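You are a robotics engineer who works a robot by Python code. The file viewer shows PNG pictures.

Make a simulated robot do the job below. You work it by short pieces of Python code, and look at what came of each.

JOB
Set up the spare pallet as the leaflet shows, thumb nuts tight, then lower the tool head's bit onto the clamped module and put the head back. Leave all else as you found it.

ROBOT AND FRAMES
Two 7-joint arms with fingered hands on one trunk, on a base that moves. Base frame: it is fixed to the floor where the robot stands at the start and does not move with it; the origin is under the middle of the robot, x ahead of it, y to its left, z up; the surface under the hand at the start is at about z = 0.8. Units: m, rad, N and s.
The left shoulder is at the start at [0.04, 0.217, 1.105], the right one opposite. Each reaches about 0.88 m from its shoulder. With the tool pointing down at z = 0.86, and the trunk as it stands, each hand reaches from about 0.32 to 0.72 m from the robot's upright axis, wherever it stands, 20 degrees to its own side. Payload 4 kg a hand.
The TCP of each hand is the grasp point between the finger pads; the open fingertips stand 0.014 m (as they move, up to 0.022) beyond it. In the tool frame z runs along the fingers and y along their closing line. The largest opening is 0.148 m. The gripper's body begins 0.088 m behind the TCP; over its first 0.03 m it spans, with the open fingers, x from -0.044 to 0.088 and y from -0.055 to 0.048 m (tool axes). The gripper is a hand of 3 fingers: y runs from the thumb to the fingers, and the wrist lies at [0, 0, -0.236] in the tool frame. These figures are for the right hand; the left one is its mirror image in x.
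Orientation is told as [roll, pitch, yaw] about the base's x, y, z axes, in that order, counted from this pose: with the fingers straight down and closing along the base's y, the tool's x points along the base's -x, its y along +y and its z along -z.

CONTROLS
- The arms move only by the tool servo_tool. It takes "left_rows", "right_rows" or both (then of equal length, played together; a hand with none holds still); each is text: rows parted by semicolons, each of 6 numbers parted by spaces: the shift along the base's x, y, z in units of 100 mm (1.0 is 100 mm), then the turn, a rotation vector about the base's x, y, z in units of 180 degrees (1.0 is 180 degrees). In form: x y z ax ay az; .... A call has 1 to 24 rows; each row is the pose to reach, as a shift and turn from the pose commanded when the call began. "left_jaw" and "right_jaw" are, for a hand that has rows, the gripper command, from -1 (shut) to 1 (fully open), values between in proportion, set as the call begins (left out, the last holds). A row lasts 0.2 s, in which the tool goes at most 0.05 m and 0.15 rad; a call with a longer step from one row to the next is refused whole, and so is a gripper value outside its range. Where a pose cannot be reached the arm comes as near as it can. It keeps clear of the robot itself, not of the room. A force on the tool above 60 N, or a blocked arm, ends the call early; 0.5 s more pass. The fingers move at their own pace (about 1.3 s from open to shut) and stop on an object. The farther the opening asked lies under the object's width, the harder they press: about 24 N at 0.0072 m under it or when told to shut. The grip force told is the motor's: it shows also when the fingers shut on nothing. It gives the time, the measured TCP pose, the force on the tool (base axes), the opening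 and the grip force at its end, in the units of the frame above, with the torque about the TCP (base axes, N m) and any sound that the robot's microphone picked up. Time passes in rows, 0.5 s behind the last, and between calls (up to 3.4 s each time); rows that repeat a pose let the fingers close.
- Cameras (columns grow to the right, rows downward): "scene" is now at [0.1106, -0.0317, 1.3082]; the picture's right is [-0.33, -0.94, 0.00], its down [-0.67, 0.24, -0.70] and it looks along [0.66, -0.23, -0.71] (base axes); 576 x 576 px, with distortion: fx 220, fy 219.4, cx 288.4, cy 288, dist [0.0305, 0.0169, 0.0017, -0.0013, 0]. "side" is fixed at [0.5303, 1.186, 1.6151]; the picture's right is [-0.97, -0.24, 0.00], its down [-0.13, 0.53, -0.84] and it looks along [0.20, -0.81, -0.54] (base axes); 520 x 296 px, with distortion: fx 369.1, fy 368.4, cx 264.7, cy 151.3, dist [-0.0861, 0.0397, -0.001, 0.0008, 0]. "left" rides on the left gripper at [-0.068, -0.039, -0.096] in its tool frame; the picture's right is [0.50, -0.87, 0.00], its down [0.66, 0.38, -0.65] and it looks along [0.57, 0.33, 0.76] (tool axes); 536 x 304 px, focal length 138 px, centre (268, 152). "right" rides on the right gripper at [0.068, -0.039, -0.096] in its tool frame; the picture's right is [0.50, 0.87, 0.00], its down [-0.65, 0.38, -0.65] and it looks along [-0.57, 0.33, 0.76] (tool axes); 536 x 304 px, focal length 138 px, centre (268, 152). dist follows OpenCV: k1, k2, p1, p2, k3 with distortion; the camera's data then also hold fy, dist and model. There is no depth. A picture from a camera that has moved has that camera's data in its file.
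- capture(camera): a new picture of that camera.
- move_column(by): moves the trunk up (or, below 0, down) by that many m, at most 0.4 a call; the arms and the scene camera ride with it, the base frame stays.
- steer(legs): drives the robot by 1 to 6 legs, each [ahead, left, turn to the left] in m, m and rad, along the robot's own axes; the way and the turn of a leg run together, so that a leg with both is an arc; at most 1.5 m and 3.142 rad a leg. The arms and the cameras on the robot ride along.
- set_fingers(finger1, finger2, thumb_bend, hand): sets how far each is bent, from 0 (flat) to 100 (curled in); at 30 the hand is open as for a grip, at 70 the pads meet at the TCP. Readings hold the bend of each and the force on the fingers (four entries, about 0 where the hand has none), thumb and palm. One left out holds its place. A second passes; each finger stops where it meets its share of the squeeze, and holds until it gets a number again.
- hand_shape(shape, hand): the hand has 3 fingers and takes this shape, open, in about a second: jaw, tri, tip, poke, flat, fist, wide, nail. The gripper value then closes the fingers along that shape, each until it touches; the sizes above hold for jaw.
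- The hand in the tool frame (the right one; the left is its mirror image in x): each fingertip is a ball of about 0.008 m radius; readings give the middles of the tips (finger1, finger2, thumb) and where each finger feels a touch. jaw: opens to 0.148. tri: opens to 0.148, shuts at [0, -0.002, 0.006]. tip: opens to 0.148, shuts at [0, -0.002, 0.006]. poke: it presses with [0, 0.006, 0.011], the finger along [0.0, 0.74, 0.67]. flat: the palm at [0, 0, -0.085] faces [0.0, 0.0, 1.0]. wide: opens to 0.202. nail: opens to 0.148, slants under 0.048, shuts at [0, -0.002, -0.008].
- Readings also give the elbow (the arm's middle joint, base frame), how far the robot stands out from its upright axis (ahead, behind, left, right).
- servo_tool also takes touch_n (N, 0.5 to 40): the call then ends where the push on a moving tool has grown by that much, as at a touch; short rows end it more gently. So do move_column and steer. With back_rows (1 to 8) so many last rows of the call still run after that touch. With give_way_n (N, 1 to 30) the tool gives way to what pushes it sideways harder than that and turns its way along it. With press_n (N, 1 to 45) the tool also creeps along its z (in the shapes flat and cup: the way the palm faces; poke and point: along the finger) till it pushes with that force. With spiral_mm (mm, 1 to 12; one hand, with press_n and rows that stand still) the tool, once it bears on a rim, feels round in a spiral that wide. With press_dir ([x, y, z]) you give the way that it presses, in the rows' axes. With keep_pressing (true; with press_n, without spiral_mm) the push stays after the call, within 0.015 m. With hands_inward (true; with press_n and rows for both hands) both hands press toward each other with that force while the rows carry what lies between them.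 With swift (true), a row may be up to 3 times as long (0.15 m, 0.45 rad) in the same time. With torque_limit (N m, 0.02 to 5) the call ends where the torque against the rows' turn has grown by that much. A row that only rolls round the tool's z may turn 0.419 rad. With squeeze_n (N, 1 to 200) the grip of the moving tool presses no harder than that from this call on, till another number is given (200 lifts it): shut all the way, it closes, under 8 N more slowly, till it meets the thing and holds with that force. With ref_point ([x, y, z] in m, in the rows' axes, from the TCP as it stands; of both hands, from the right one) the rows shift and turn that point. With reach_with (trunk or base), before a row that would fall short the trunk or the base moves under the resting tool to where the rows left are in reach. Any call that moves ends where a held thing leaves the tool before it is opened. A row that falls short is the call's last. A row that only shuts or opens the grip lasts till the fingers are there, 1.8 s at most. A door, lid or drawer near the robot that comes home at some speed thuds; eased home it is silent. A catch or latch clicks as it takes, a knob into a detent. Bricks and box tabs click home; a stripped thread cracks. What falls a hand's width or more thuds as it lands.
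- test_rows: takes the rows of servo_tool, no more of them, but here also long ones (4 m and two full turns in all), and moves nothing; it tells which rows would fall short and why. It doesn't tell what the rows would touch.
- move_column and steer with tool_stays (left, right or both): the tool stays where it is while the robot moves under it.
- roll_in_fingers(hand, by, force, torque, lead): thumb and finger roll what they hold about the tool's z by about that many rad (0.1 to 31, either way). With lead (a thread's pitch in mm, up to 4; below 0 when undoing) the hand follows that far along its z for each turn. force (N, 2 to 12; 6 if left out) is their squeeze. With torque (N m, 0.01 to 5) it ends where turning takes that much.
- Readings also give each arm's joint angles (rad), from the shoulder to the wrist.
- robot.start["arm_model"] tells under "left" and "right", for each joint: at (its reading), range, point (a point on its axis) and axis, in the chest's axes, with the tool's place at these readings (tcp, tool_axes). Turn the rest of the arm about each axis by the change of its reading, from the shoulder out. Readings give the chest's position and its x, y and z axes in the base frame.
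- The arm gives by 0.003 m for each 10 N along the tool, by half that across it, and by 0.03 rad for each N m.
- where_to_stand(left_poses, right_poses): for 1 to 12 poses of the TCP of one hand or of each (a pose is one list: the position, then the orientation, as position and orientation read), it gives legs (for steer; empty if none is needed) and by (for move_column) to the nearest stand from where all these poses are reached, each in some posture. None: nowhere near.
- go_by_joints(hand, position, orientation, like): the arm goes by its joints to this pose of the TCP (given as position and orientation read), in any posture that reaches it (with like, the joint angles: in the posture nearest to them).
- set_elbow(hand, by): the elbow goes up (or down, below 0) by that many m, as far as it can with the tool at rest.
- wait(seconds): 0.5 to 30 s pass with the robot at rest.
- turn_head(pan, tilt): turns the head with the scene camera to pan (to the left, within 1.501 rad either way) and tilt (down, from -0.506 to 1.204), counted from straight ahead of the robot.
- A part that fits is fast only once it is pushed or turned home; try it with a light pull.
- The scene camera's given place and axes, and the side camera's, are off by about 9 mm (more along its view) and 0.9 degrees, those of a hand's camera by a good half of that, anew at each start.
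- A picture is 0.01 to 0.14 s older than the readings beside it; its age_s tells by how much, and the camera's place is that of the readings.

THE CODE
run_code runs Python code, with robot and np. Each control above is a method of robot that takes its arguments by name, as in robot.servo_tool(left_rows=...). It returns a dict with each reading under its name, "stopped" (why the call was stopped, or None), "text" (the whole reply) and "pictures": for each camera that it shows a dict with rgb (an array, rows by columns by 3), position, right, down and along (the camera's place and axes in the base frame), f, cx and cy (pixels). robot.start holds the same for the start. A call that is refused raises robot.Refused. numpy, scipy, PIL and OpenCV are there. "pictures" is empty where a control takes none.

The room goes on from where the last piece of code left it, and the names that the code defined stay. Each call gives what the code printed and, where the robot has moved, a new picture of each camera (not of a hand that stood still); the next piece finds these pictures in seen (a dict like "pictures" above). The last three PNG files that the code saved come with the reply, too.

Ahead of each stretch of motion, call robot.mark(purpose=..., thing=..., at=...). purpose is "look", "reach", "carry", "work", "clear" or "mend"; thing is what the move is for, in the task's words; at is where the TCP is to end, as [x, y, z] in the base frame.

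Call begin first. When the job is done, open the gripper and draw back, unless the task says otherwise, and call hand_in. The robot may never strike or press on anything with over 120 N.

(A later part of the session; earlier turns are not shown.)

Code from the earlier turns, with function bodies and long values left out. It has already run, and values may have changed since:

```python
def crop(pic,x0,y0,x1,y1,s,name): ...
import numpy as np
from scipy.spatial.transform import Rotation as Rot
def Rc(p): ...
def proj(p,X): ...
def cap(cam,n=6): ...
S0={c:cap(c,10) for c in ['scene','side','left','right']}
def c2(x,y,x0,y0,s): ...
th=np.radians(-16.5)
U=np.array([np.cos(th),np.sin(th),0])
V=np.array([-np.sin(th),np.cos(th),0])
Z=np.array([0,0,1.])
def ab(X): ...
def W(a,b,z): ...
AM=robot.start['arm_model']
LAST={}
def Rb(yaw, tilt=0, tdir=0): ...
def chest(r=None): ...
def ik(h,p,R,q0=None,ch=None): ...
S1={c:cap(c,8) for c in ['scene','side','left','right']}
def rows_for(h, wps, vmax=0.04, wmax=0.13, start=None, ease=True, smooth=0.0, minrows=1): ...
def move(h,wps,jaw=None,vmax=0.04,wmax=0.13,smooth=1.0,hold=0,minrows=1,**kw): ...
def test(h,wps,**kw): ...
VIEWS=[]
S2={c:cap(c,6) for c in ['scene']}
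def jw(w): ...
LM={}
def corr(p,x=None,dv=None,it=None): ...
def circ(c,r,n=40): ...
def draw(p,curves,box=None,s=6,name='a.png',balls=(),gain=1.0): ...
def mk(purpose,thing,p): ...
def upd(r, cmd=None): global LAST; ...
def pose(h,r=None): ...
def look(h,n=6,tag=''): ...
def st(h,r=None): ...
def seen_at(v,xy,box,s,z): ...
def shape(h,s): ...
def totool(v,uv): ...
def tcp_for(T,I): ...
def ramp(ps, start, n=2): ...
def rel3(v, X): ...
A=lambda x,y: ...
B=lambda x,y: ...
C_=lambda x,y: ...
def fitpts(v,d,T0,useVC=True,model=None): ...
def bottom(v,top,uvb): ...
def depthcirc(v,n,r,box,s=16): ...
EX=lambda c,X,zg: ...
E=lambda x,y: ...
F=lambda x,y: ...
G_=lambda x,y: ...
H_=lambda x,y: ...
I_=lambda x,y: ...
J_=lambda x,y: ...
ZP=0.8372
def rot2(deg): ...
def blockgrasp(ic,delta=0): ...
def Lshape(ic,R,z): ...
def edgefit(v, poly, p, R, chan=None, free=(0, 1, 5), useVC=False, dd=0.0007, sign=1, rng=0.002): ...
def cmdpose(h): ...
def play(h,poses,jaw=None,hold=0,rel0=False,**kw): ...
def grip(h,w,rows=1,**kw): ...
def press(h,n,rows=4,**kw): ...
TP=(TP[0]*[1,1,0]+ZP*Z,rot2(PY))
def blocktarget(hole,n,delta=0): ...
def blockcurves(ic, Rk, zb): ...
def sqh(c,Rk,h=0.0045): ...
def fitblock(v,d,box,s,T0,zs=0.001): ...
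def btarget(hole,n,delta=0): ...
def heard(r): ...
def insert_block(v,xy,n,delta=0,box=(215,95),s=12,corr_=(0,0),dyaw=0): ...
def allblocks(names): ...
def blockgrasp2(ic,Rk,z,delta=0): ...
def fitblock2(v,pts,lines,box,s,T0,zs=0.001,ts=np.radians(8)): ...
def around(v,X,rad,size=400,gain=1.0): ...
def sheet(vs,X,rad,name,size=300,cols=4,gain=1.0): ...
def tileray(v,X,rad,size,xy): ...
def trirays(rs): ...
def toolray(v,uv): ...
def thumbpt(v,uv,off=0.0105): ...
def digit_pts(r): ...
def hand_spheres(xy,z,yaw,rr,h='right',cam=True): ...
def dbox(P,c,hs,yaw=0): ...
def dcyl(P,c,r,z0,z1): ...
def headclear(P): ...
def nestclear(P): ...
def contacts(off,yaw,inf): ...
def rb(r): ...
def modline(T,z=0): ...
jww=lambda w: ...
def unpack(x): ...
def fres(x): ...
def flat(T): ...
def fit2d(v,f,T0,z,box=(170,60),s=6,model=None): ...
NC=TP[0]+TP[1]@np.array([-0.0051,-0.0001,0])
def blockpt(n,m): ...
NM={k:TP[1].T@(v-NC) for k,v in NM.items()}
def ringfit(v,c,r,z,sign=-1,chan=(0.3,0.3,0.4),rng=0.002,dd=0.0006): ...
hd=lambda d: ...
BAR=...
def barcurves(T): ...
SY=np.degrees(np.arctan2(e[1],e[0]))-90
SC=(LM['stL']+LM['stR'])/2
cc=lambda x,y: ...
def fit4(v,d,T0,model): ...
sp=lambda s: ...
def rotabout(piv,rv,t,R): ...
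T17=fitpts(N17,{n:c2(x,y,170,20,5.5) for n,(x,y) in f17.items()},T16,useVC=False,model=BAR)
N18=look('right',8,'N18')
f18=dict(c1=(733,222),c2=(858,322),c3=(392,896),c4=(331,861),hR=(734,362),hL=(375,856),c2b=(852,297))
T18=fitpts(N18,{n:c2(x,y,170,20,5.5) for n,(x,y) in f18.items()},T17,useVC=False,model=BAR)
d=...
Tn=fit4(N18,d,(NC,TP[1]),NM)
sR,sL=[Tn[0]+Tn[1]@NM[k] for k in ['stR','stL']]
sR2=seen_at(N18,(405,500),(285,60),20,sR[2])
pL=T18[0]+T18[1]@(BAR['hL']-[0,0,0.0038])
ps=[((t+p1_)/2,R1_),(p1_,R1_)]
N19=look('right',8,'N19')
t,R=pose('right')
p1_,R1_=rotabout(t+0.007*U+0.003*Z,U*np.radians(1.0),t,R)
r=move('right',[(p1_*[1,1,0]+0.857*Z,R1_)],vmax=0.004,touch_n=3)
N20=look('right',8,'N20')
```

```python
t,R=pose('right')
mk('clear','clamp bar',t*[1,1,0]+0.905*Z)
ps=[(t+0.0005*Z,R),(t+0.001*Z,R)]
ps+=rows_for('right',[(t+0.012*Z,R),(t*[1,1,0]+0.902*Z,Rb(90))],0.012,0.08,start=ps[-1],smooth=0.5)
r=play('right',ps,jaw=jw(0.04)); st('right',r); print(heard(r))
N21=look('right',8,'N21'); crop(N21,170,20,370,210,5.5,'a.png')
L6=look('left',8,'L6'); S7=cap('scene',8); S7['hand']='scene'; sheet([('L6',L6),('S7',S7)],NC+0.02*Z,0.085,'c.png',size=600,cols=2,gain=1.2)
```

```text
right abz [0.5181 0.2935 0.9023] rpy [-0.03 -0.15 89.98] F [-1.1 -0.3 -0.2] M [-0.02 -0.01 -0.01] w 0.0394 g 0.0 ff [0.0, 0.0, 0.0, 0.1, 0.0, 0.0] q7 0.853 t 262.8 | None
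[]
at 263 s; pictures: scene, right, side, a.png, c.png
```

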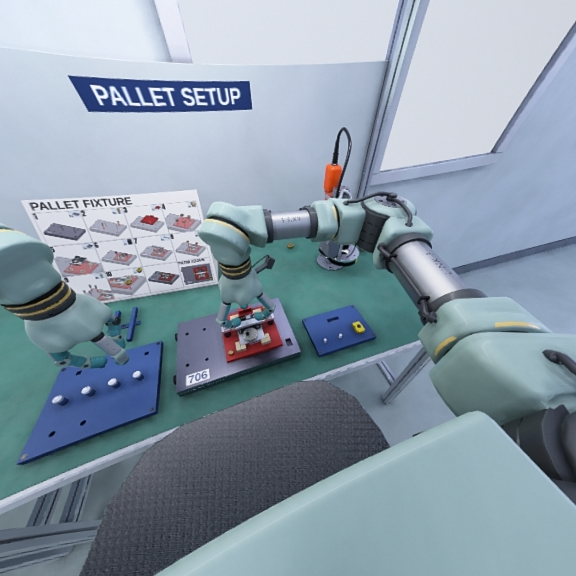

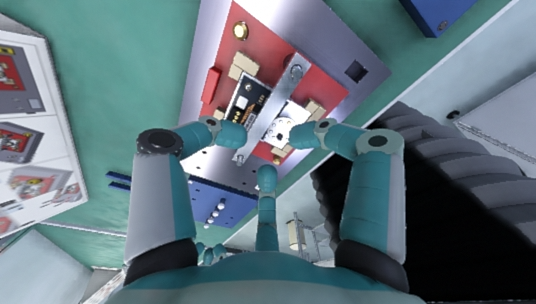

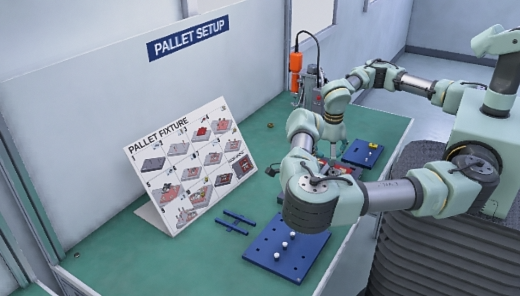

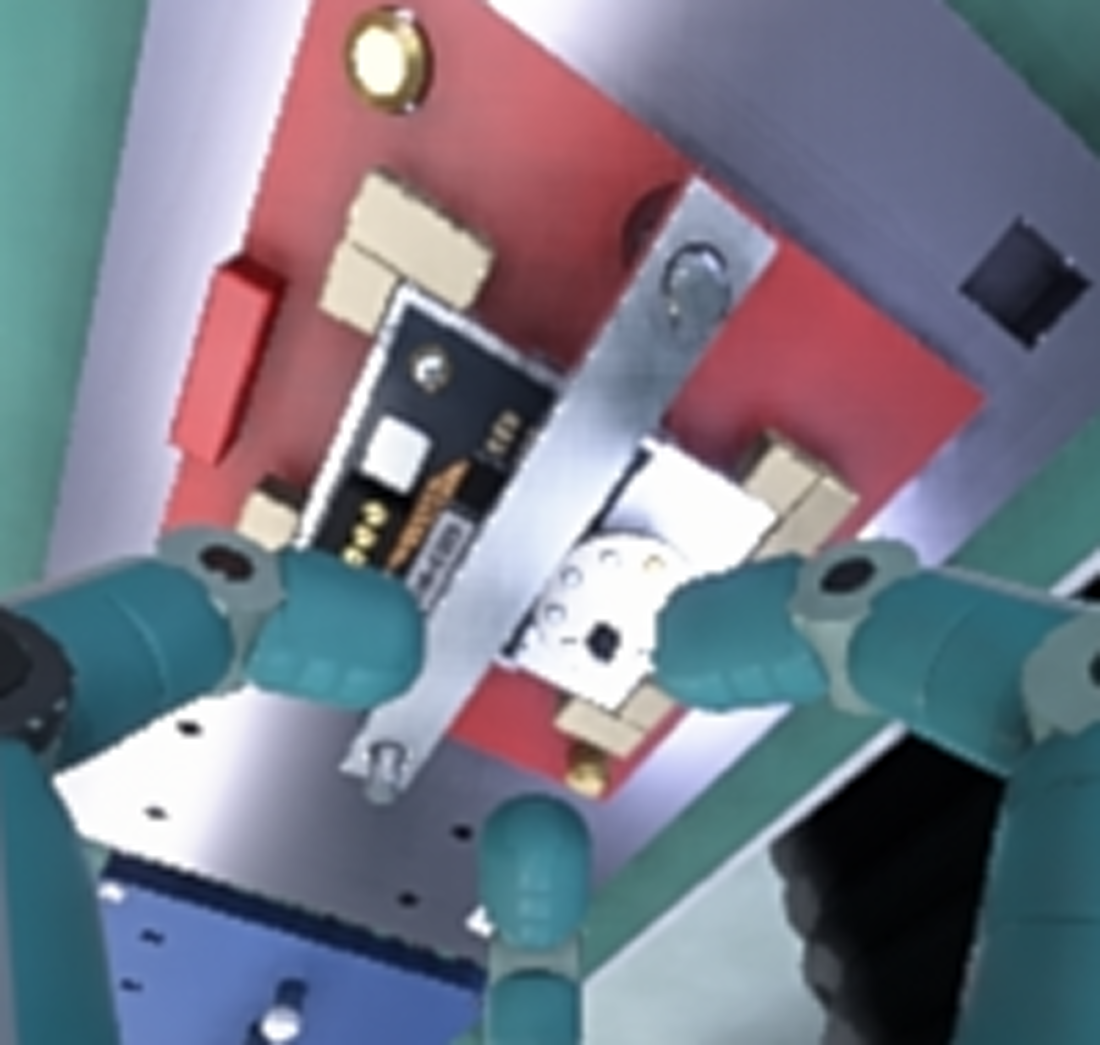

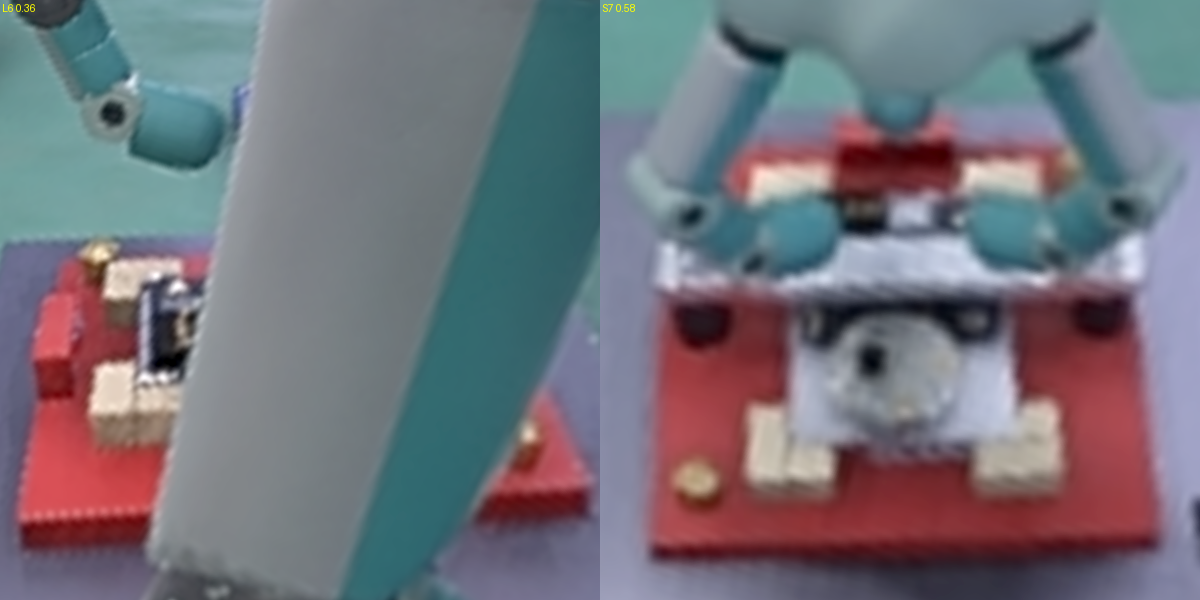

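```python
f21=dict(c1=(697,176),c2=(779,239),c3=(404,792),c4=(339,769),hR=(697,279),hL=(386,757))
T21=fitpts(N21,{n:cc(x,y) for n,(x,y) in f21.items()},(SC*[1,1,0]+0.866*Z,rot2(SY)),useVC=False,model=BAR)
d={'Rc3':cc(988,400),'BRo':cc(374,173),'BRe2':cc(494,262),'BRe1':cc(317,303),'FRo':cc(860,497),'HFR':cc(461,832),'HFL':cc(407,899),'HBR':cc(189,729),'HBL':cc(155,813),'Rc1':cc(610,803)}
Tn=fit4(N21,d,(NC,TP[1]),NM); sR,sL=[Tn[0]+Tn[1]@NM[k] for k in ['stR','stL']]
for n,s in [('hR',sR),('hL',sL)]: print(n,'stud - hole top',(ab(s-(T21[0]+T21[1]@(BAR[n])))*1000).round(1))
q=corr(N21,None,np.zeros(6)); print('left hole height if on the stud axis',[ (round(z,4),(proj(q,sL*[1,1,0]+z*Z)[0]-cc(386,757)).round(1)) for z in (0.864,0.866,0.868,0.87)])
N1g=W(0.891,0.047,0.806); N2g=W(0.776,-0.228,0.806)
cand=[(i,v) for i,v in enumerate(VIEWS)]
def best(X,n=12):
    o=[]
    for i,v in cand:
        if around(v,X,0.01,10) is not None: o.append((np.linalg.norm(X-v['position']),i))
    return [i for _,i in sorted(o)]
i1=best(N1g); i2=best(N2g); print(i1,i2)
sheet([(i,VIEWS[i]) for i in i1[:24]],N1g,0.03,'a.png',size=200,cols=6); sheet([(i,VIEWS[i]) for i in i2[:18]],N2g,0.03,'b.png',size=200,cols=6)
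```

```text
fit [0.526  0.2929 0.8706] rpy [-1.54 -4.61 -0.33] res 0.53
fit4 [ 1.2 -0.4  0.4] [-0.12  0.06  0.12] [-0.  -0.7 -0.4  0.1  0.3 -1.   1.   1.  -0.5  0.3 -0.   0.2  0.1  0.2 -0.4 -0.1 -0.1  0.2 -0.5 -0.1]
hR stud - hole top [0.2 0.9 7.6]
hL stud - hole top [-0.2  0.9 10.4]
left hole height if on the stud axis [(0.864, array([ 0.7, -2.2])), (0.866, array([ 0.5, -1.2])), (0.868, array([ 0.3, -0.2])), (0.87, array([0. , 0.9]))]
[70, 68, 67, 66, 39, 65, 58, 57, 59, 3, 63, 62, 64, 2] [66, 65, 39, 68, 2, 3, 46, 45, 47, 48, 43, 44, 63, 62, 64, 95, 105, 69, 75, 100, 81]
at 263 s; pictures: a.png, b.png
```

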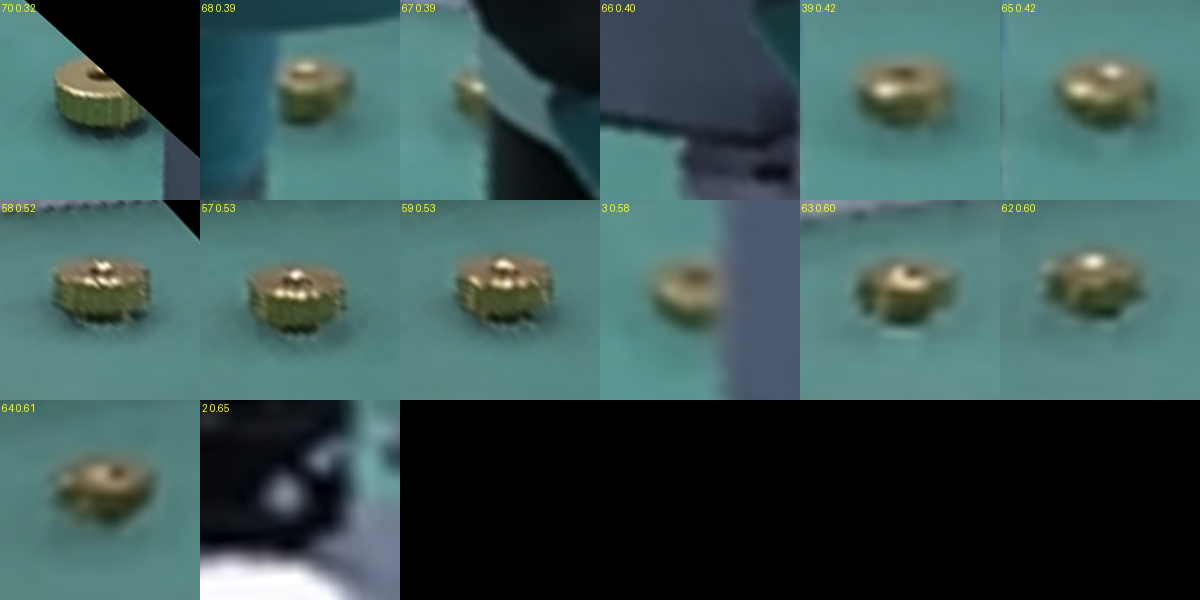

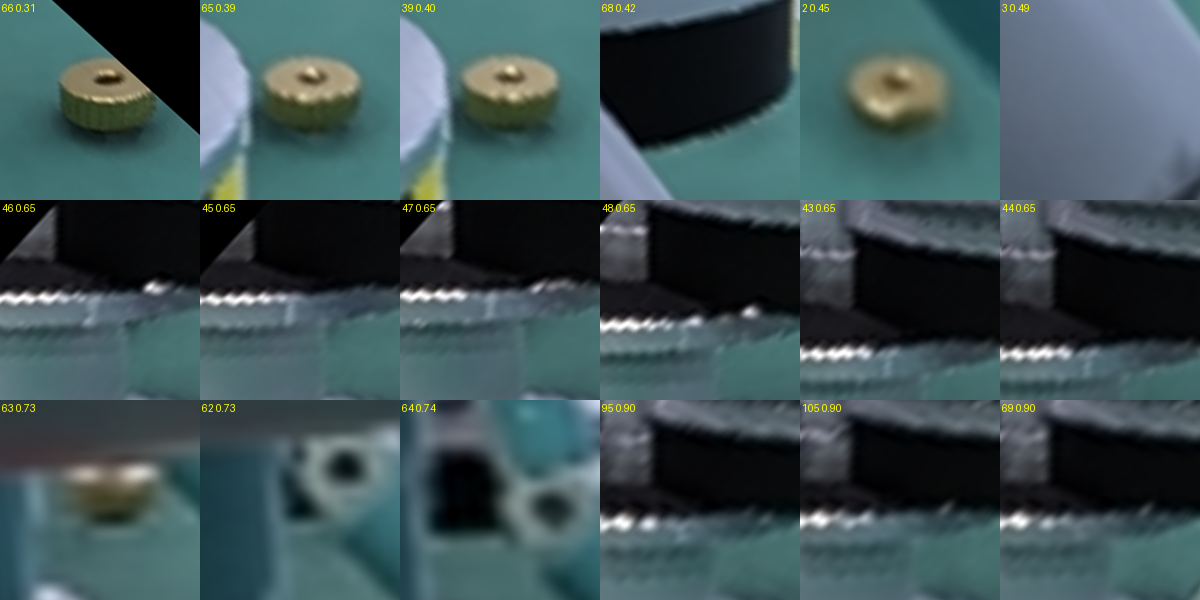

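```python
def tri_t(X,rad,size,o):
    rs=[tileray(VIEWS[i] if isinstance(i,int) else globals()[i],X,rad,size,xy) for i,xy in o.items()]
    A=np.zeros((3,3)); b=np.zeros(3)
    for o_,e in rs: w=1/np.linalg.norm(X-o_)**2; M=(np.eye(3)-np.outer(e,e))*w; A+=M; b+=M@o_
    Y=np.linalg.solve(A,b); print(ab(Y),[float(round(np.linalg.norm(np.cross(Y-o_,e))*1000,1)) for o_,e in rs]); return Y
NUT1=tri_t(N1g,0.03,200,{70:(100,75),39:(903,75),58:(102,273),57:(297,282),59:(504,270),63:(905,275),62:(1094,266),64:(105,472),68:(305,73)})
NUT2=tri_t(N2g,0.03,200,{66:(107,77),65:(312,76),39:(510,75),2:(898,79)})
sheet([(70,VIEWS[70]),(58,VIEWS[58]),(57,VIEWS[57])],NUT1-0.005*Z,0.02,'a.png',size=400,cols=3,gain=1.4)
crop(VIEWS[4],0,50,110,150,9,'b.png')
print(LAST['robot x, y, heading'],LAST['stands out'],LAST['chest position'],ab(np.array(LAST['chest position'])),LAST['left_elbow'],LAST['right_elbow'])
```

```text
[0.8908 0.0463 0.8142] [0.5, 0.4, 0.0, 2.9, 1.2, 1.2, 3.1, 1.0, 0.9]
[ 0.7715 -0.2283  0.8155] [0.4, 0.6, 0.1, 0.6]
[0.1613, 0.297, -0.288] [0.524, 0.276, 0.545, 0.369] [0.166, 0.2959, 1.1256] [0.0751 0.3309 1.1256] [0.5795, 0.6714, 1.1643] [0.4461, -0.1167, 1.1223]
at 263 s; pictures: a.png, b.png
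```

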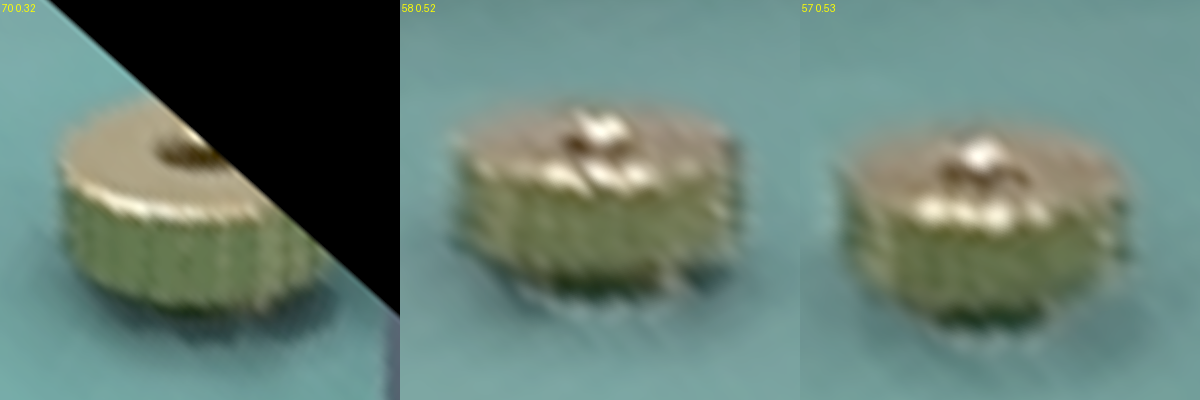

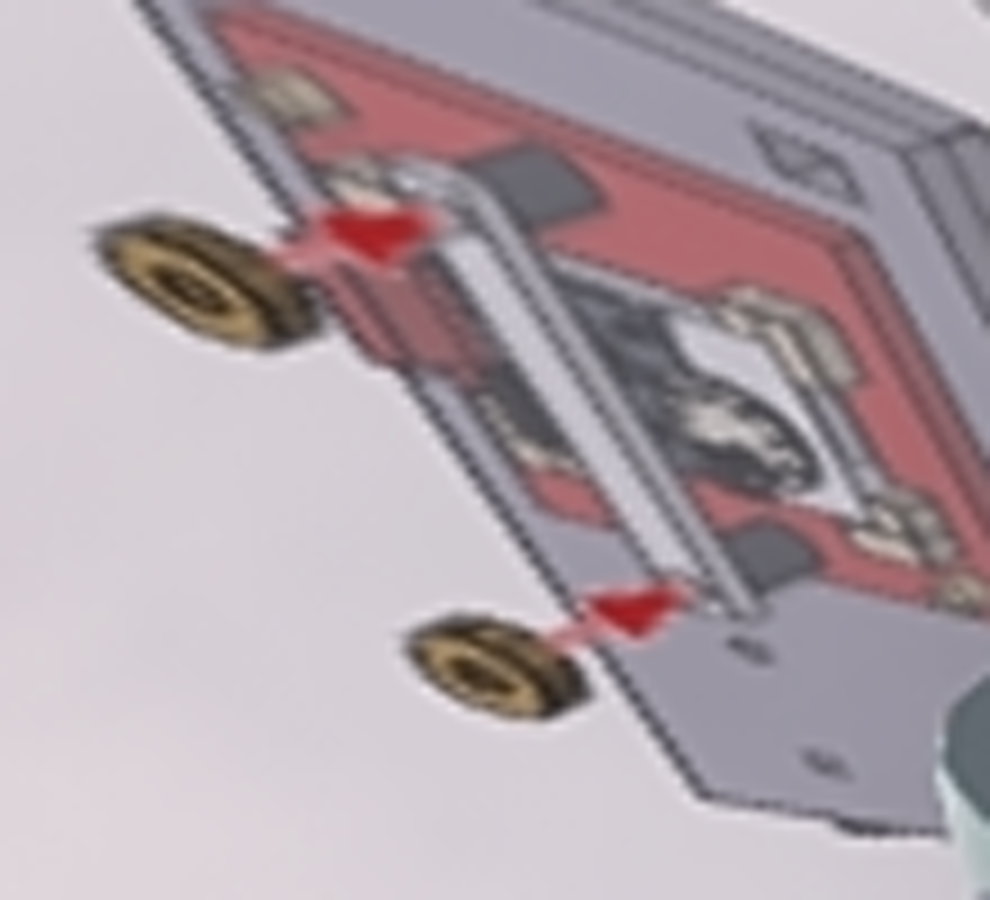

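```python
Xh=W(0.76,-0.06,0.97)
SD3=cap('side',8); SD3['hand']='side'
print([k for k in S0],[k for k in S2], S0.get('hand'),S1.get('hand'),S2.get('hand'))
vs=[('S7',S7),('S0',S0),('S1',S1),('SD3',SD3)]
sheet(vs,Xh,0.25,'a.png',size=600,cols=2,gain=1.2)
ih=best(Xh); print(ih)
sheet([(i,VIEWS[i]) for i in ih[:24]],Xh,0.22,'b.png',size=240,cols=6,gain=1.2)
```

```text
['scene', 'side', 'left', 'right'] ['scene'] None None None
Traceback (most recent call last):
  File "code147", line 6, in <module>
    sheet(vs,Xh,0.25,'a.png',size=600,cols=2,gain=1.2)
    ~~~~~^^^^^^^^^^^^^^^^^^^^^^^^^^^^^^^^^^^^^^^^^^^^^
  File "code96", line 18, in sheet
    im=around(v,X,rad,size,gain)
  File "code96", line 4, in around
    q=corr(v); d=(X-q['position']); dep=d@Rc(q)[2]
  File "code20", line 12, in corr
    x=CAL[p['hand']] if x is None else x
          ~^^^^^^^^
KeyError: 'hand'
at 263 s; pictures: none, as the robot has not moved
```

```python
S0s=S0['scene']; S0s['hand']='scene'; S0d=S0['side']; S0d['hand']='side'
vs=[('S7',S7),('S0s',S0s),('S0d',S0d),('SD3',SD3)]
sheet(vs,Xh,0.25,'a.png',size=600,cols=2,gain=1.2)
ih=best(Xh); print(ih)
sheet([(i,VIEWS[i]) for i in ih[:24]],Xh,0.22,'b.png',size=240,cols=6,gain=1.2)
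```

```text
[65, 39, 3, 2, 62, 64]
at 263 s; pictures: a.png, b.png
```

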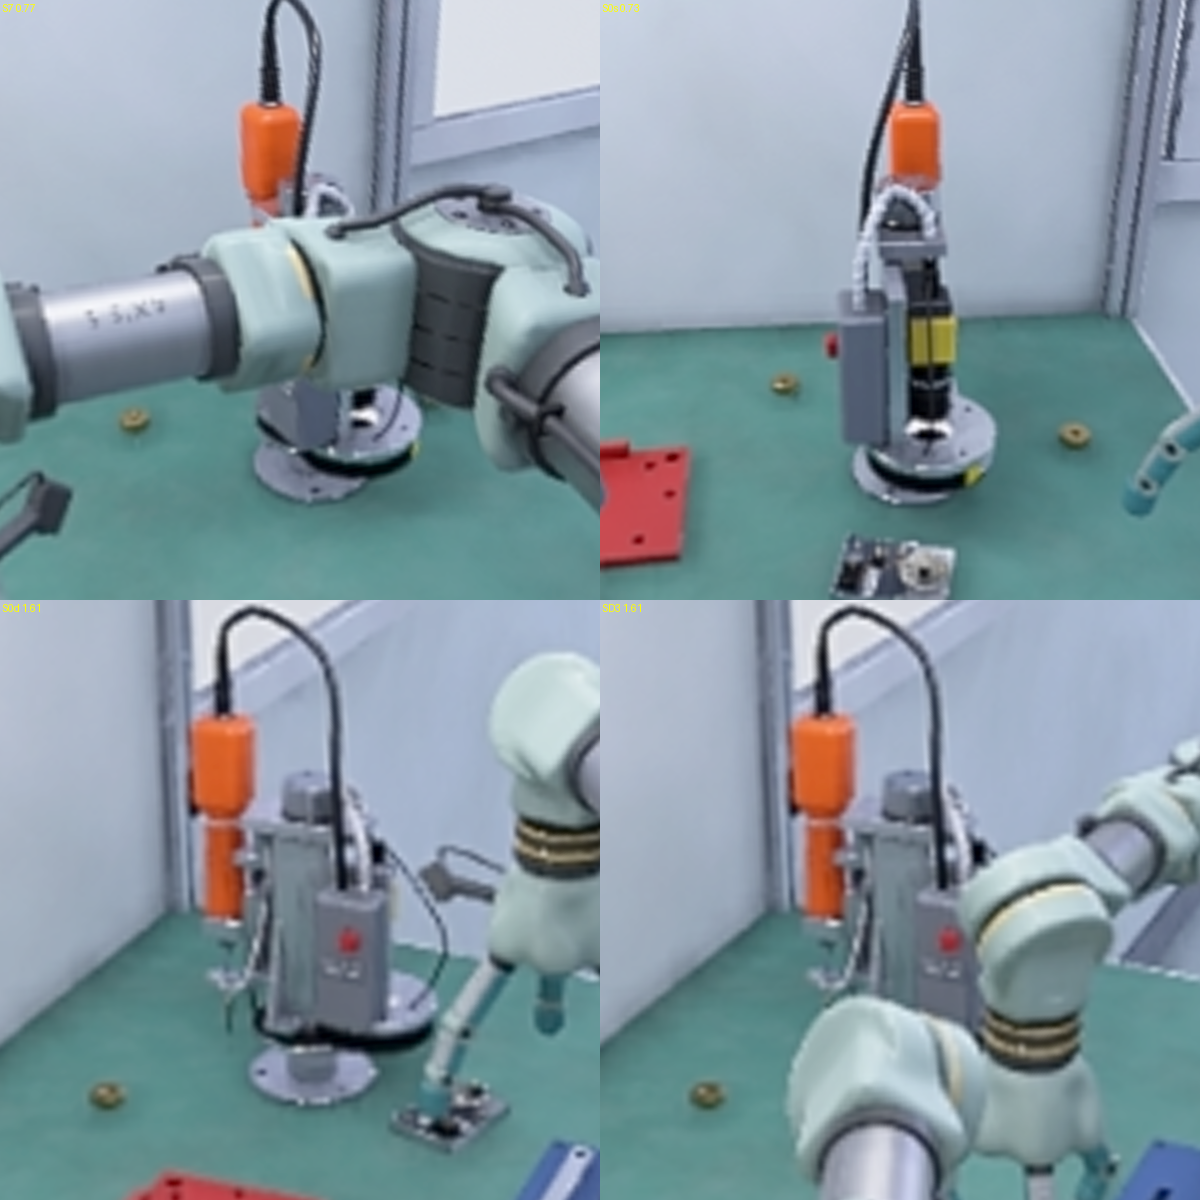

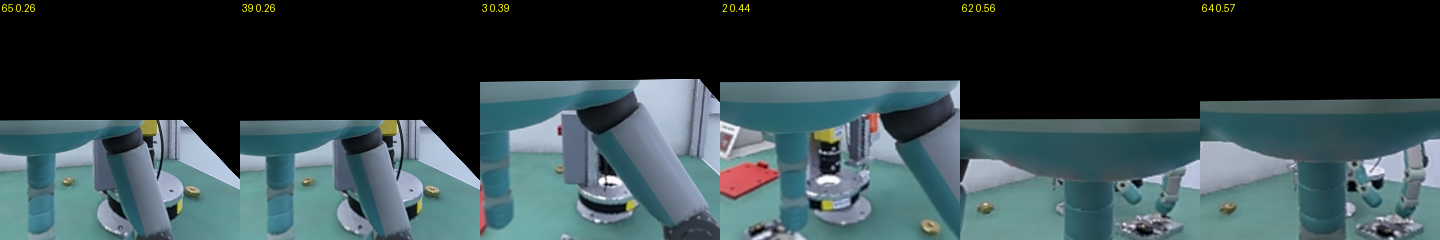

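```python
def tile_onz(v,X,rad,size,xy,z):
    o,e=tileray(v,X,rad,size,xy); return o+e*(z-o[2])/e[2]
print('wall',[ab(tile_onz(S0d,Xh,0.25,600,xy,0.801)) for xy in [(0,1043),(165,918)]],[ab(tile_onz(S0s,Xh,0.25,600,xy,0.801)) for xy in [(610,330),(1120,315),(1195,400)]])
for n,(a_,b_) in {'cable base':((345,888),(866,290)),'cable mid':((335,720),(872,170)),'cable top':((255,610),(912,20)),'hose top':((350,790),(897,190)),'driver top':((224,717),(915,103)),'knob top':((306,780),(905,183))}.items():
    print(n,end=' '); tri_t(Xh,0.25,600,{'S0d':a_,'S0s':b_})
def chest_at(a0,b0,psi,z=1.12):
    C=rot2(psi); return W(a0,b0,z)+C@np.array([0.003,0,0]),C
def elbow_of(h,q,ch):
    # elbow = point of joint 4
    J=AM[h]; pts=[np.array(p) for p in J['point']]; axs=[np.array(a) for a in J['axis']]; Rr=np.eye(3); tr=np.zeros(3); out=[]
    for i in range(7):
        p=Rr@pts[i]+tr; a=Rr@axs[i]; out.append(ch[0]+ch[1]@p); D=Rot.from_rotvec(a/np.linalg.norm(a)*(q[i]-J['at'][i])).as_matrix(); Rr=D@Rr; tr=D@(tr-p)+p
    return out
print('check',ab(elbow_of('right',LAST['right_joint angles'],chest())[3]),ab(np.array(LAST['right_elbow'])))
for psi,a0,b0 in [(60,0.088,0.323),(55,0.095,0.325),(50,0.10,0.33)]:
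    ch=chest_at(a0,b0,psi); q=np.array(LAST['right_joint angles'])
    for P,yw in [((0.66,0.25,0.93),60),((0.84,0.2,0.9),20),((0.891,0.046,0.86),0),((0.891,0.046,0.816),0),((0.525,0.352,0.9),60)]:
        q,e1,e2=ik('right',W(*P),Rb(yw),q,ch); pts=elbow_of('right',q,ch); print(psi,P,round(e1,4),q.round(2),'sh',ab(pts[1]).round(3),'el',ab(pts[3]).round(3))
```

```text
wall [array([ 1.0328, -0.0117,  0.801 ]), array([ 1.0231, -0.3164,  0.801 ])] [array([1.0369, 0.2532, 0.801 ]), array([ 1.017 , -0.3505,  0.801 ]), array([ 0.8329, -0.3702,  0.801 ])]
cable base [ 0.7082 -0.0294  1.0056] [4.2, 0.9]
cable mid [ 0.7125 -0.037   1.1076] [31.5, 6.7]
cable top [ 0.8042 -0.0745  1.1912] [16.9, 3.6]
hose top [ 0.7146 -0.0536  1.0825] [6.3, 1.3]
driver top [ 0.8371 -0.0802  1.1142] [1.0, 0.2]
knob top [ 0.7558 -0.0639  1.0742] [0.9, 0.2]
check [0.4642 0.0188 1.1257] [0.4609 0.0148 1.1223]
60 (0.66, 0.25, 0.93) 0.0 [ 1.63  1.9  -1.45  2.14 -2.23  2.14  1.08] sh [0.293 0.249 1.121] el [ 0.557 -0.006  1.12 ]
60 (0.84, 0.2, 0.9) 0.0 [ 1.6   1.69 -1.55  1.31 -2.24  1.98  1.23] sh [0.293 0.249 1.121] el [0.603 0.053 1.122]
60 (0.891, 0.046, 0.86) 0.0 [ 1.56  1.64 -1.73  0.62 -1.99  1.78  1.04] sh [0.293 0.249 1.121] el [0.613 0.07  1.117]
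60 (0.891, 0.046, 0.816) 0.0 [ 1.42  1.59 -1.92  0.56 -1.61  1.57  1.07] sh [0.293 0.249 1.121] el [0.62  0.083 1.109]
60 (0.525, 0.352, 0.9) 0.0075 [ 1.78  1.57 -1.72  2.5  -2.12  1.96  1.87] sh [0.293 0.249 1.121] el [0.625 0.093 1.124]
55 (0.66, 0.25, 0.93) 0.0 [ 1.63  1.77 -1.46  2.14 -2.22  2.13  1.13] sh [0.293 0.233 1.121] el [ 0.567 -0.01   1.122]
55 (0.84, 0.2, 0.9) 0.0 [ 1.57  1.58 -1.53  1.32 -2.23  1.98  1.27] sh [0.293 0.233 1.121] el [0.608 0.045 1.123]
55 (0.891, 0.046, 0.86) 0.0 [ 1.46  1.55 -1.61  0.68 -2.02  1.79  1.1 ] sh [0.293 0.233 1.121] el [0.612 0.053 1.117]
55 (0.891, 0.046, 0.816) 0.0 [ 1.3   1.52 -1.68  0.63 -1.75  1.6   1.14] sh [0.293 0.233 1.121] el [0.617 0.063 1.106]
55 (0.525, 0.352, 0.9) 0.0046 [ 1.61  1.43 -1.56  2.5  -2.13  1.95  1.92] sh [0.293 0.233 1.121] el [0.633 0.096 1.126]
50 (0.66, 0.25, 0.93) 0.0 [ 1.62  1.64 -1.46  2.12 -2.21  2.11  1.15] sh [0.289 0.221 1.121] el [ 0.572 -0.012  1.125]
50 (0.84, 0.2, 0.9) 0.0 [ 1.55  1.46 -1.5   1.3  -2.24  1.98  1.28] sh [0.289 0.221 1.121] el [0.609 0.043 1.122]
50 (0.891, 0.046, 0.86) 0.0 [ 1.42  1.45 -1.52  0.68 -2.08  1.82  1.1 ] sh [0.289 0.221 1.121] el [0.612 0.048 1.113]
50 (0.891, 0.046, 0.816) 0.0 [ 1.26  1.42 -1.52  0.63 -1.9   1.66  1.14] sh [0.289 0.221 1.121] el [0.616 0.056 1.097]
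50 (0.525, 0.352, 0.9) 0.0008 [ 1.48  1.3  -1.4   2.5  -2.18  2.01  1.93] sh [0.289 0.221 1.121] el [0.634 0.096 1.116]
at 263 s; pictures: none, as the robot has not moved
```

```python
mk('reach','thumb nut',NUT1*[1,1,0]+0.817*Z)
r=shape('right','tip')
r=move('right',[(W(0.56,0.285,0.925),Rb(82)),(W(0.69,0.24,0.92),Rb(45))],jaw=jw(0.05),vmax=0.04,wmax=0.14,smooth=0.8); st('right',r)
def basepose(r=None):
    x,y,hd_=(r or LAST)['robot x, y, heading']; p=ab(np.array([x,y,0])); return p[0],p[1],np.degrees(hd_-th)
def leg_to(a1,b1,psi1):
    a0,b0,p0=basepose(); d=np.array([a1-a0,b1-b0]); c,s=np.cos(np.radians(p0)),np.sin(np.radians(p0)); dl=np.array([c*d[0]+s*d[1],-s*d[0]+c*d[1]]); w=np.radians(psi1-p0)
    if abs(w)>1e-4:
        A=np.array([[np.sin(w),-(1-np.cos(w))],[1-np.cos(w),np.sin(w)]])/w; dl=np.linalg.solve(A,dl)
    return [float(dl[0]),float(dl[1]),float(w)]
print(basepose(),leg_to(0.088,0.323,60))
r=robot.steer(legs=[leg_to(0.088,0.323,60)],tool_stays='right'); upd(r,None); print(r['stopped'],basepose(),r['clock']); st('right',r); st('left',r); print(ab(np.array(r['right_elbow'])),r['right_joint angles'],r['stands out'])
```

```text
tip 0.1429 [[0.0704, 0.0411, 0.0062], [-0.0694, 0.0405, 0.0065], [0.0, -0.0801, 0.0056]] [31.0, 31.0, 32.0]
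right abz [0.6901 0.2401 0.9196] rpy [ 0.06 -0.06 44.89] F [-0.9  0.1  0.6] M [ 0.   -0.01 -0.01] w 0.0521 g 1.4 ff [0.0, 0.1, 0.0, 0.1, 0.1, 0.1] q7 0.942 t 265.8 | None
(np.float64(0.0703), np.float64(0.3306), np.float64(-0.0011844997677067487)) [0.01207296291069728, -0.016160040820256637, 1.0472182246175334]
None (np.float64(0.0911), np.float64(0.3205), np.float64(60.2739755479949)) 274.9
right abz [0.6907 0.2407 0.9185] rpy [ 0.34 -0.1  44.9 ] F [ 0.5 -0.   0.7] M [-0.02 -0.03  0.02] w 0.0489 g 0.1 ff [0.1, 0.0, 0.1, 0.0, 0.0, 0.0] q7 1.314 t 274.9 | None
left abz [0.1011 0.8046 0.9296] rpy [  0.33   0.21 135.27] F [-0.7  0.4 -0.3] M [-0.    0.01  0.05] w 0.021 g 0.0 ff [0.0, 0.0, 0.1, 0.1, 0.0, 0.1] q7 0.323 t 274.9 | None
[ 0.5535 -0.0077  1.135 ] [1.468, 1.909, -1.389, 2.039, -2.155, 1.99, 1.314] [0.505, 0.276, 0.542, 0.645]
at 275 s; pictures: scene, right, left, side
```

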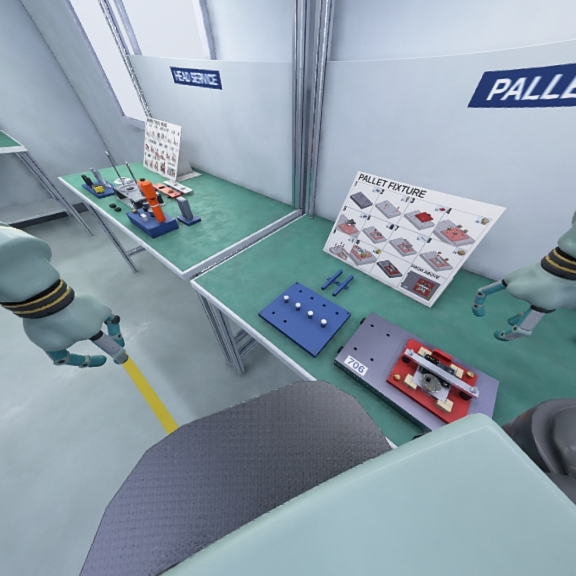

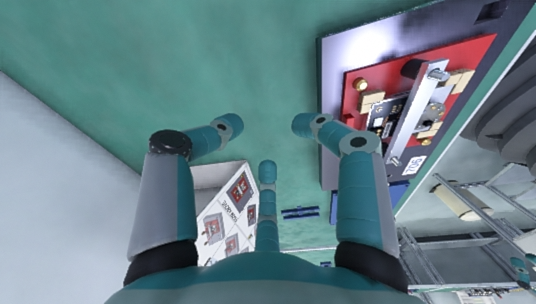

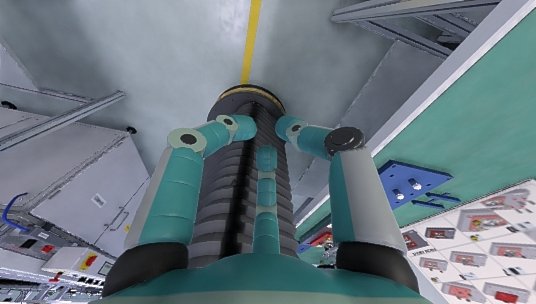

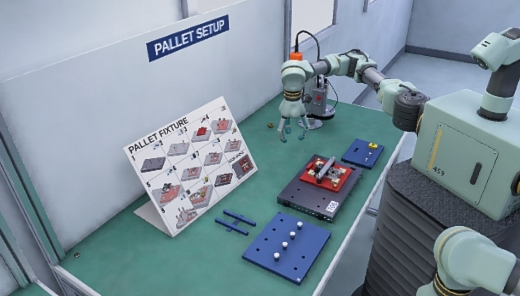

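```python
O1=look('right',8,'O1'); S8=cap('scene',8); S8['hand']='scene'
sheet([('O1',O1),('S8',S8)],SC*[1,1,0]+0.858*Z,0.08,'a.png',size=650,cols=2,gain=1.4)
wp=[(W(0.84,0.2,0.895),Rb(10)),(NUT1*[1,1,0]+0.872*Z+0.02*V,Rb(-20)),(NUT1*[1,1,0]+0.85*Z,Rb(-20))]
test('right',wp+[(NUT1*[1,1,0]+0.816*Z,Rb(-20))])
```

```text
12 every row is in reach
right fingertips at the last pose, as now bent (base frame): [[0.852, -0.177, 0.811], [0.899, -0.211, 0.811], [0.846, -0.234, 0.811]]
at 275 s; pictures: scene, side, a.png
```

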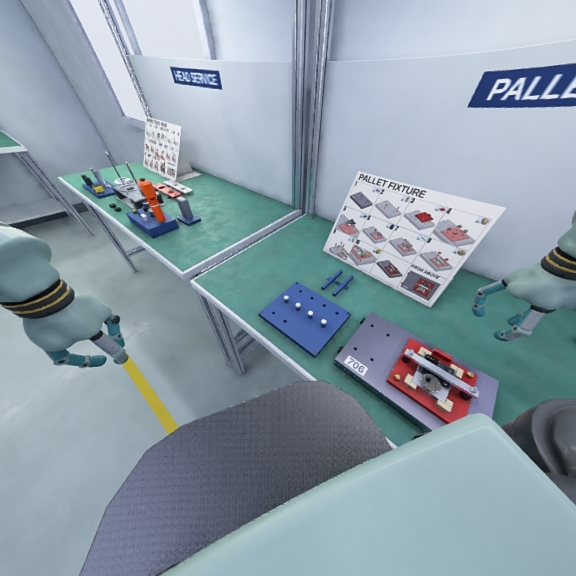

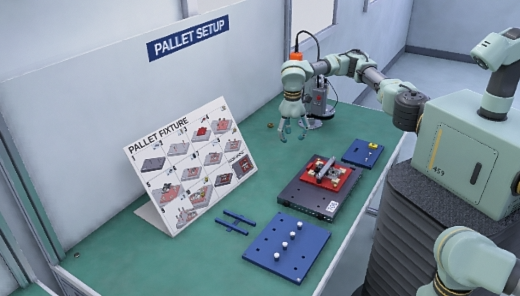

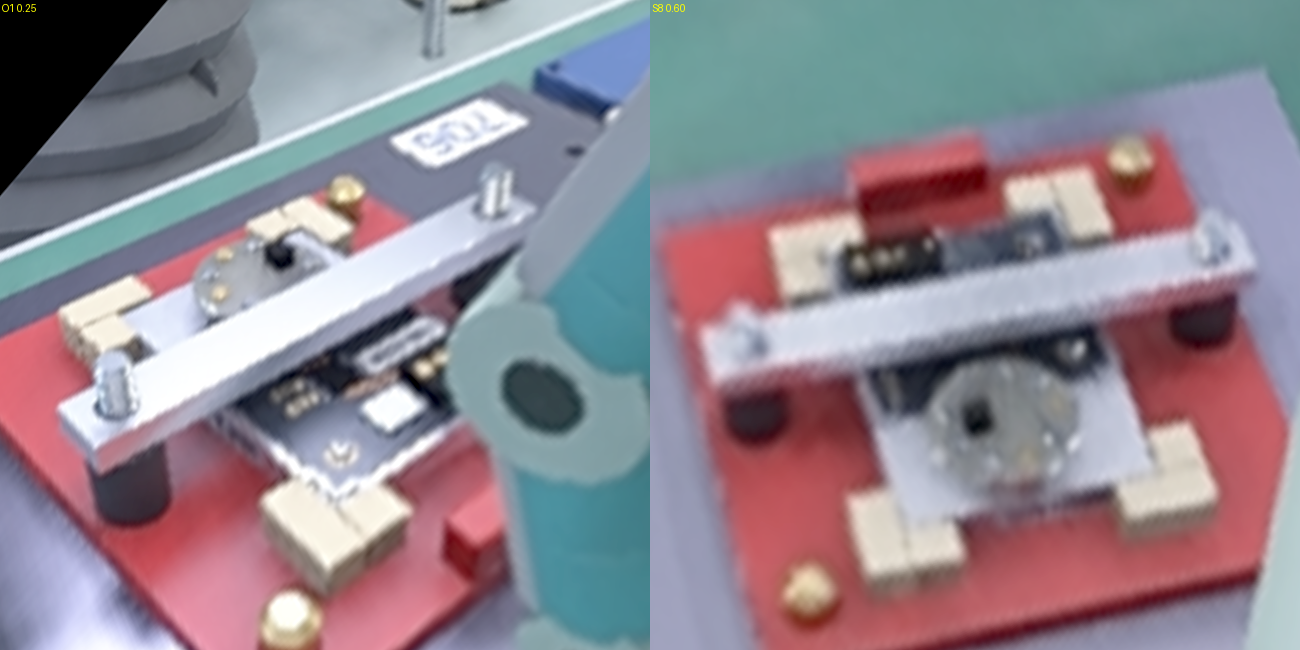

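```python
r=move('right',wp[:1],vmax=0.04,wmax=0.14); st('right',r); print(ab(np.array(r['right_elbow'])))
O2=look('right',6,'O2')
if ab(np.array(r['right_elbow']))[1]>0.03:
    r=move('right',wp[1:],vmax=0.03,wmax=0.14,smooth=0.8,hold=1); st('right',r); print(ab(np.array(r['right_elbow'])),r['right_joint angles'])
O3=look('right',8,'O3')
draw(O3,[circ(NUT1,0.01425),circ(NUT1,0.004)],(215,85,315,165),12,'a.png')
draw(O1,barcurves((SC*[1,1,0]+0.8661*Z,rot2(SY)))[:3]+[circ(LM['stR'],0.003),circ(LM['stR']*[1,1,0]+ZP*Z,0.00875)],(390,40,470,110),13,'b.png')
```

```text
right abz [0.8396 0.1998 0.8951] rpy [-0.11  0.04 10.01] F [-0.2  0.8  0.3] M [ 0.02 -0.02  0.02] w 0.0488 g 0.0 ff [0.0, 0.0, 0.0, 0.0, 0.0, 0.0] q7 1.452 t 276.7 | None
[0.6003 0.0485 1.1335]
right abz [0.8911 0.0459 0.8502] rpy [ -0.03  -0.01 -19.89] F [ 0.8  0.2 -0.7] M [-0.02 -0.04 -0.03] w 0.0488 g 0.1 ff [0.0, 0.0, 0.0, 0.1, 0.0, 0.0] q7 1.417 t 278.9 | None
[0.611  0.0633 1.1183] [1.283, 1.662, -1.527, 0.661, -1.892, 1.731, 1.417]
at 279 s; pictures: scene, right, side, a.png, b.png
```

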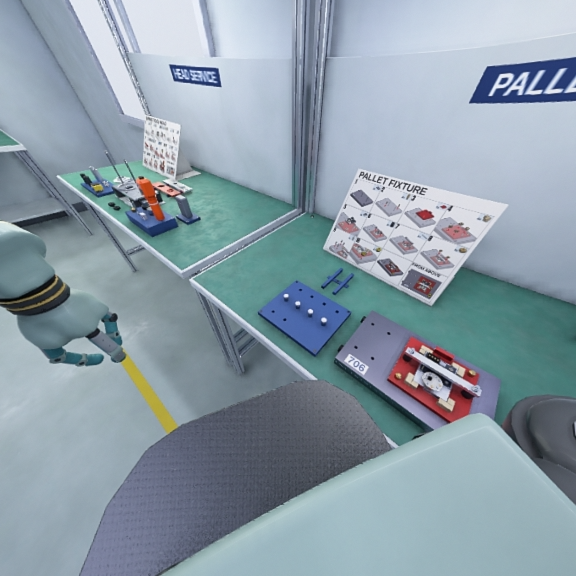

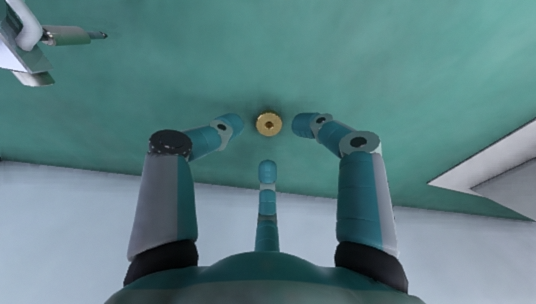

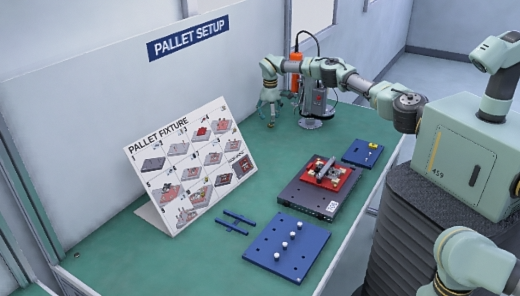

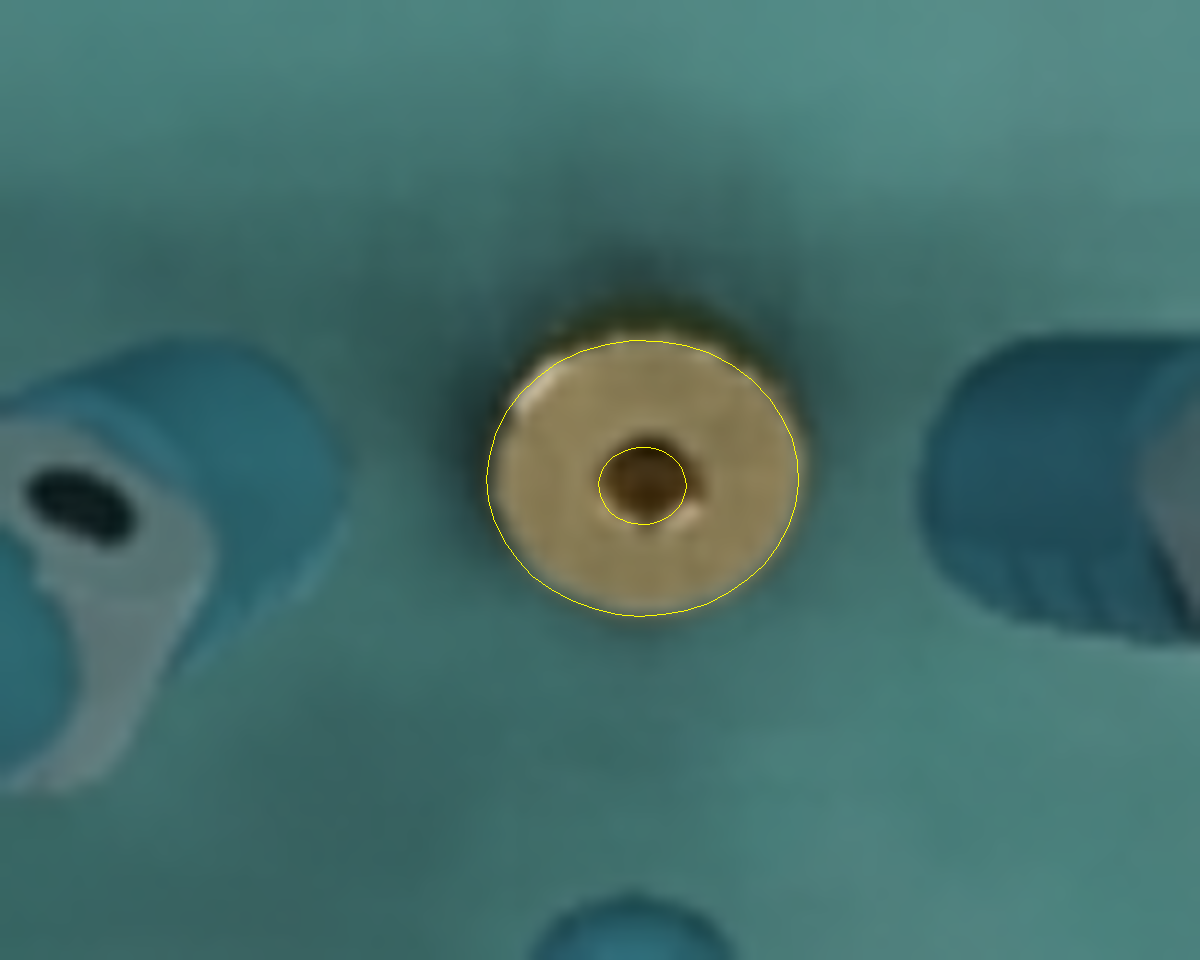

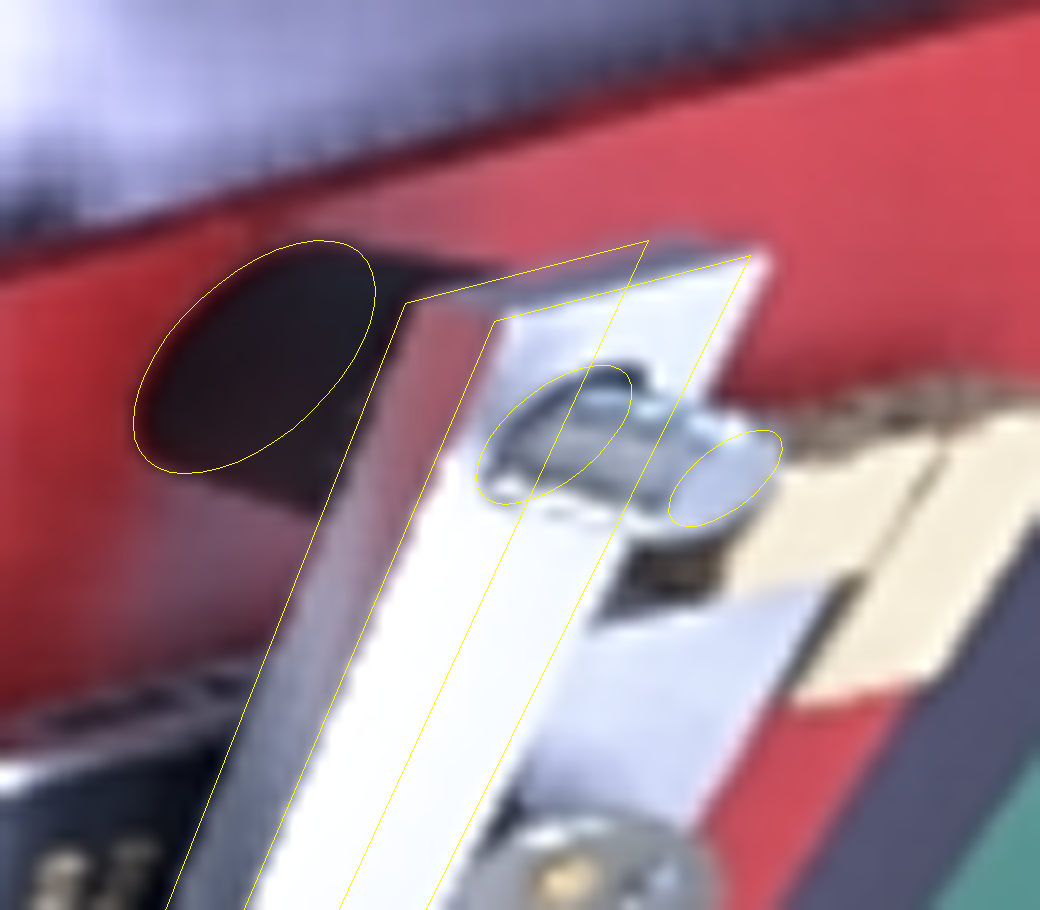

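```python
n1=seen_at(O3,(651,478),(215,85),12,0.8145); print(ab(n1)); Rg=Rb(-20)
pg=n1*[1,1,0]+0.8157*Z-Rg@np.array([-0.0012,-0.0005,0])
r=move('right',[(pg,Rg)],vmax=0.012,jaw=jw(0.042)); st('right',r); print(r.get('right_touch'))
r=play('right',[(pg,Rg)]*3,jaw=jw(0.022),squeeze_n=12); st('right',r); print(r['right_touch'],r['right_fingertips'])
O4=look('right',8,'O4'); t,R=pose('right'); draw(O4,[circ(t*[1,1,0]+0.8145*Z,0.01425),circ(t*[1,1,0]+0.8145*Z,0.004)],(230,105,305,170),15,'a.png',gain=1.3)
crop(O4,0,0,140,110,8,'b.png')
```

```text
[0.8896 0.0469 0.8145]
right abz [0.8867 0.0498 0.8164] rpy [ -0.26   0.04 -20.24] F [-1.2 -0.9  0.1] M [-0.02  0.01 -0.03] w 0.0414 g 0.0 ff [0.1, 0.0, 0.0, 0.0, 0.0, 0.0] q7 1.503 t 281.1 | None
None
right abz [0.8885 0.0477 0.8156] rpy [  0.09  -0.04 -20.08] F [-0.4 -0.  -1.6] M [-0.01 -0.02 -0.06] w 0.0268 g 8.2 ff [5.8, 6.0, 0.1, 0.1, 5.7, 0.0] q7 1.487 t 282.3 | None
[[0.0102, 0.0075, 0.0045], [-0.0141, 0.0066, 0.0052], [0.0003, -0.0132, 0.0055]] [[0.0156, 0.0084, 0.0047], [-0.0181, 0.0104, 0.0047], [-0.0009, -0.0195, 0.0054]]
at 282 s; pictures: scene, right, side, a.png, b.png
```

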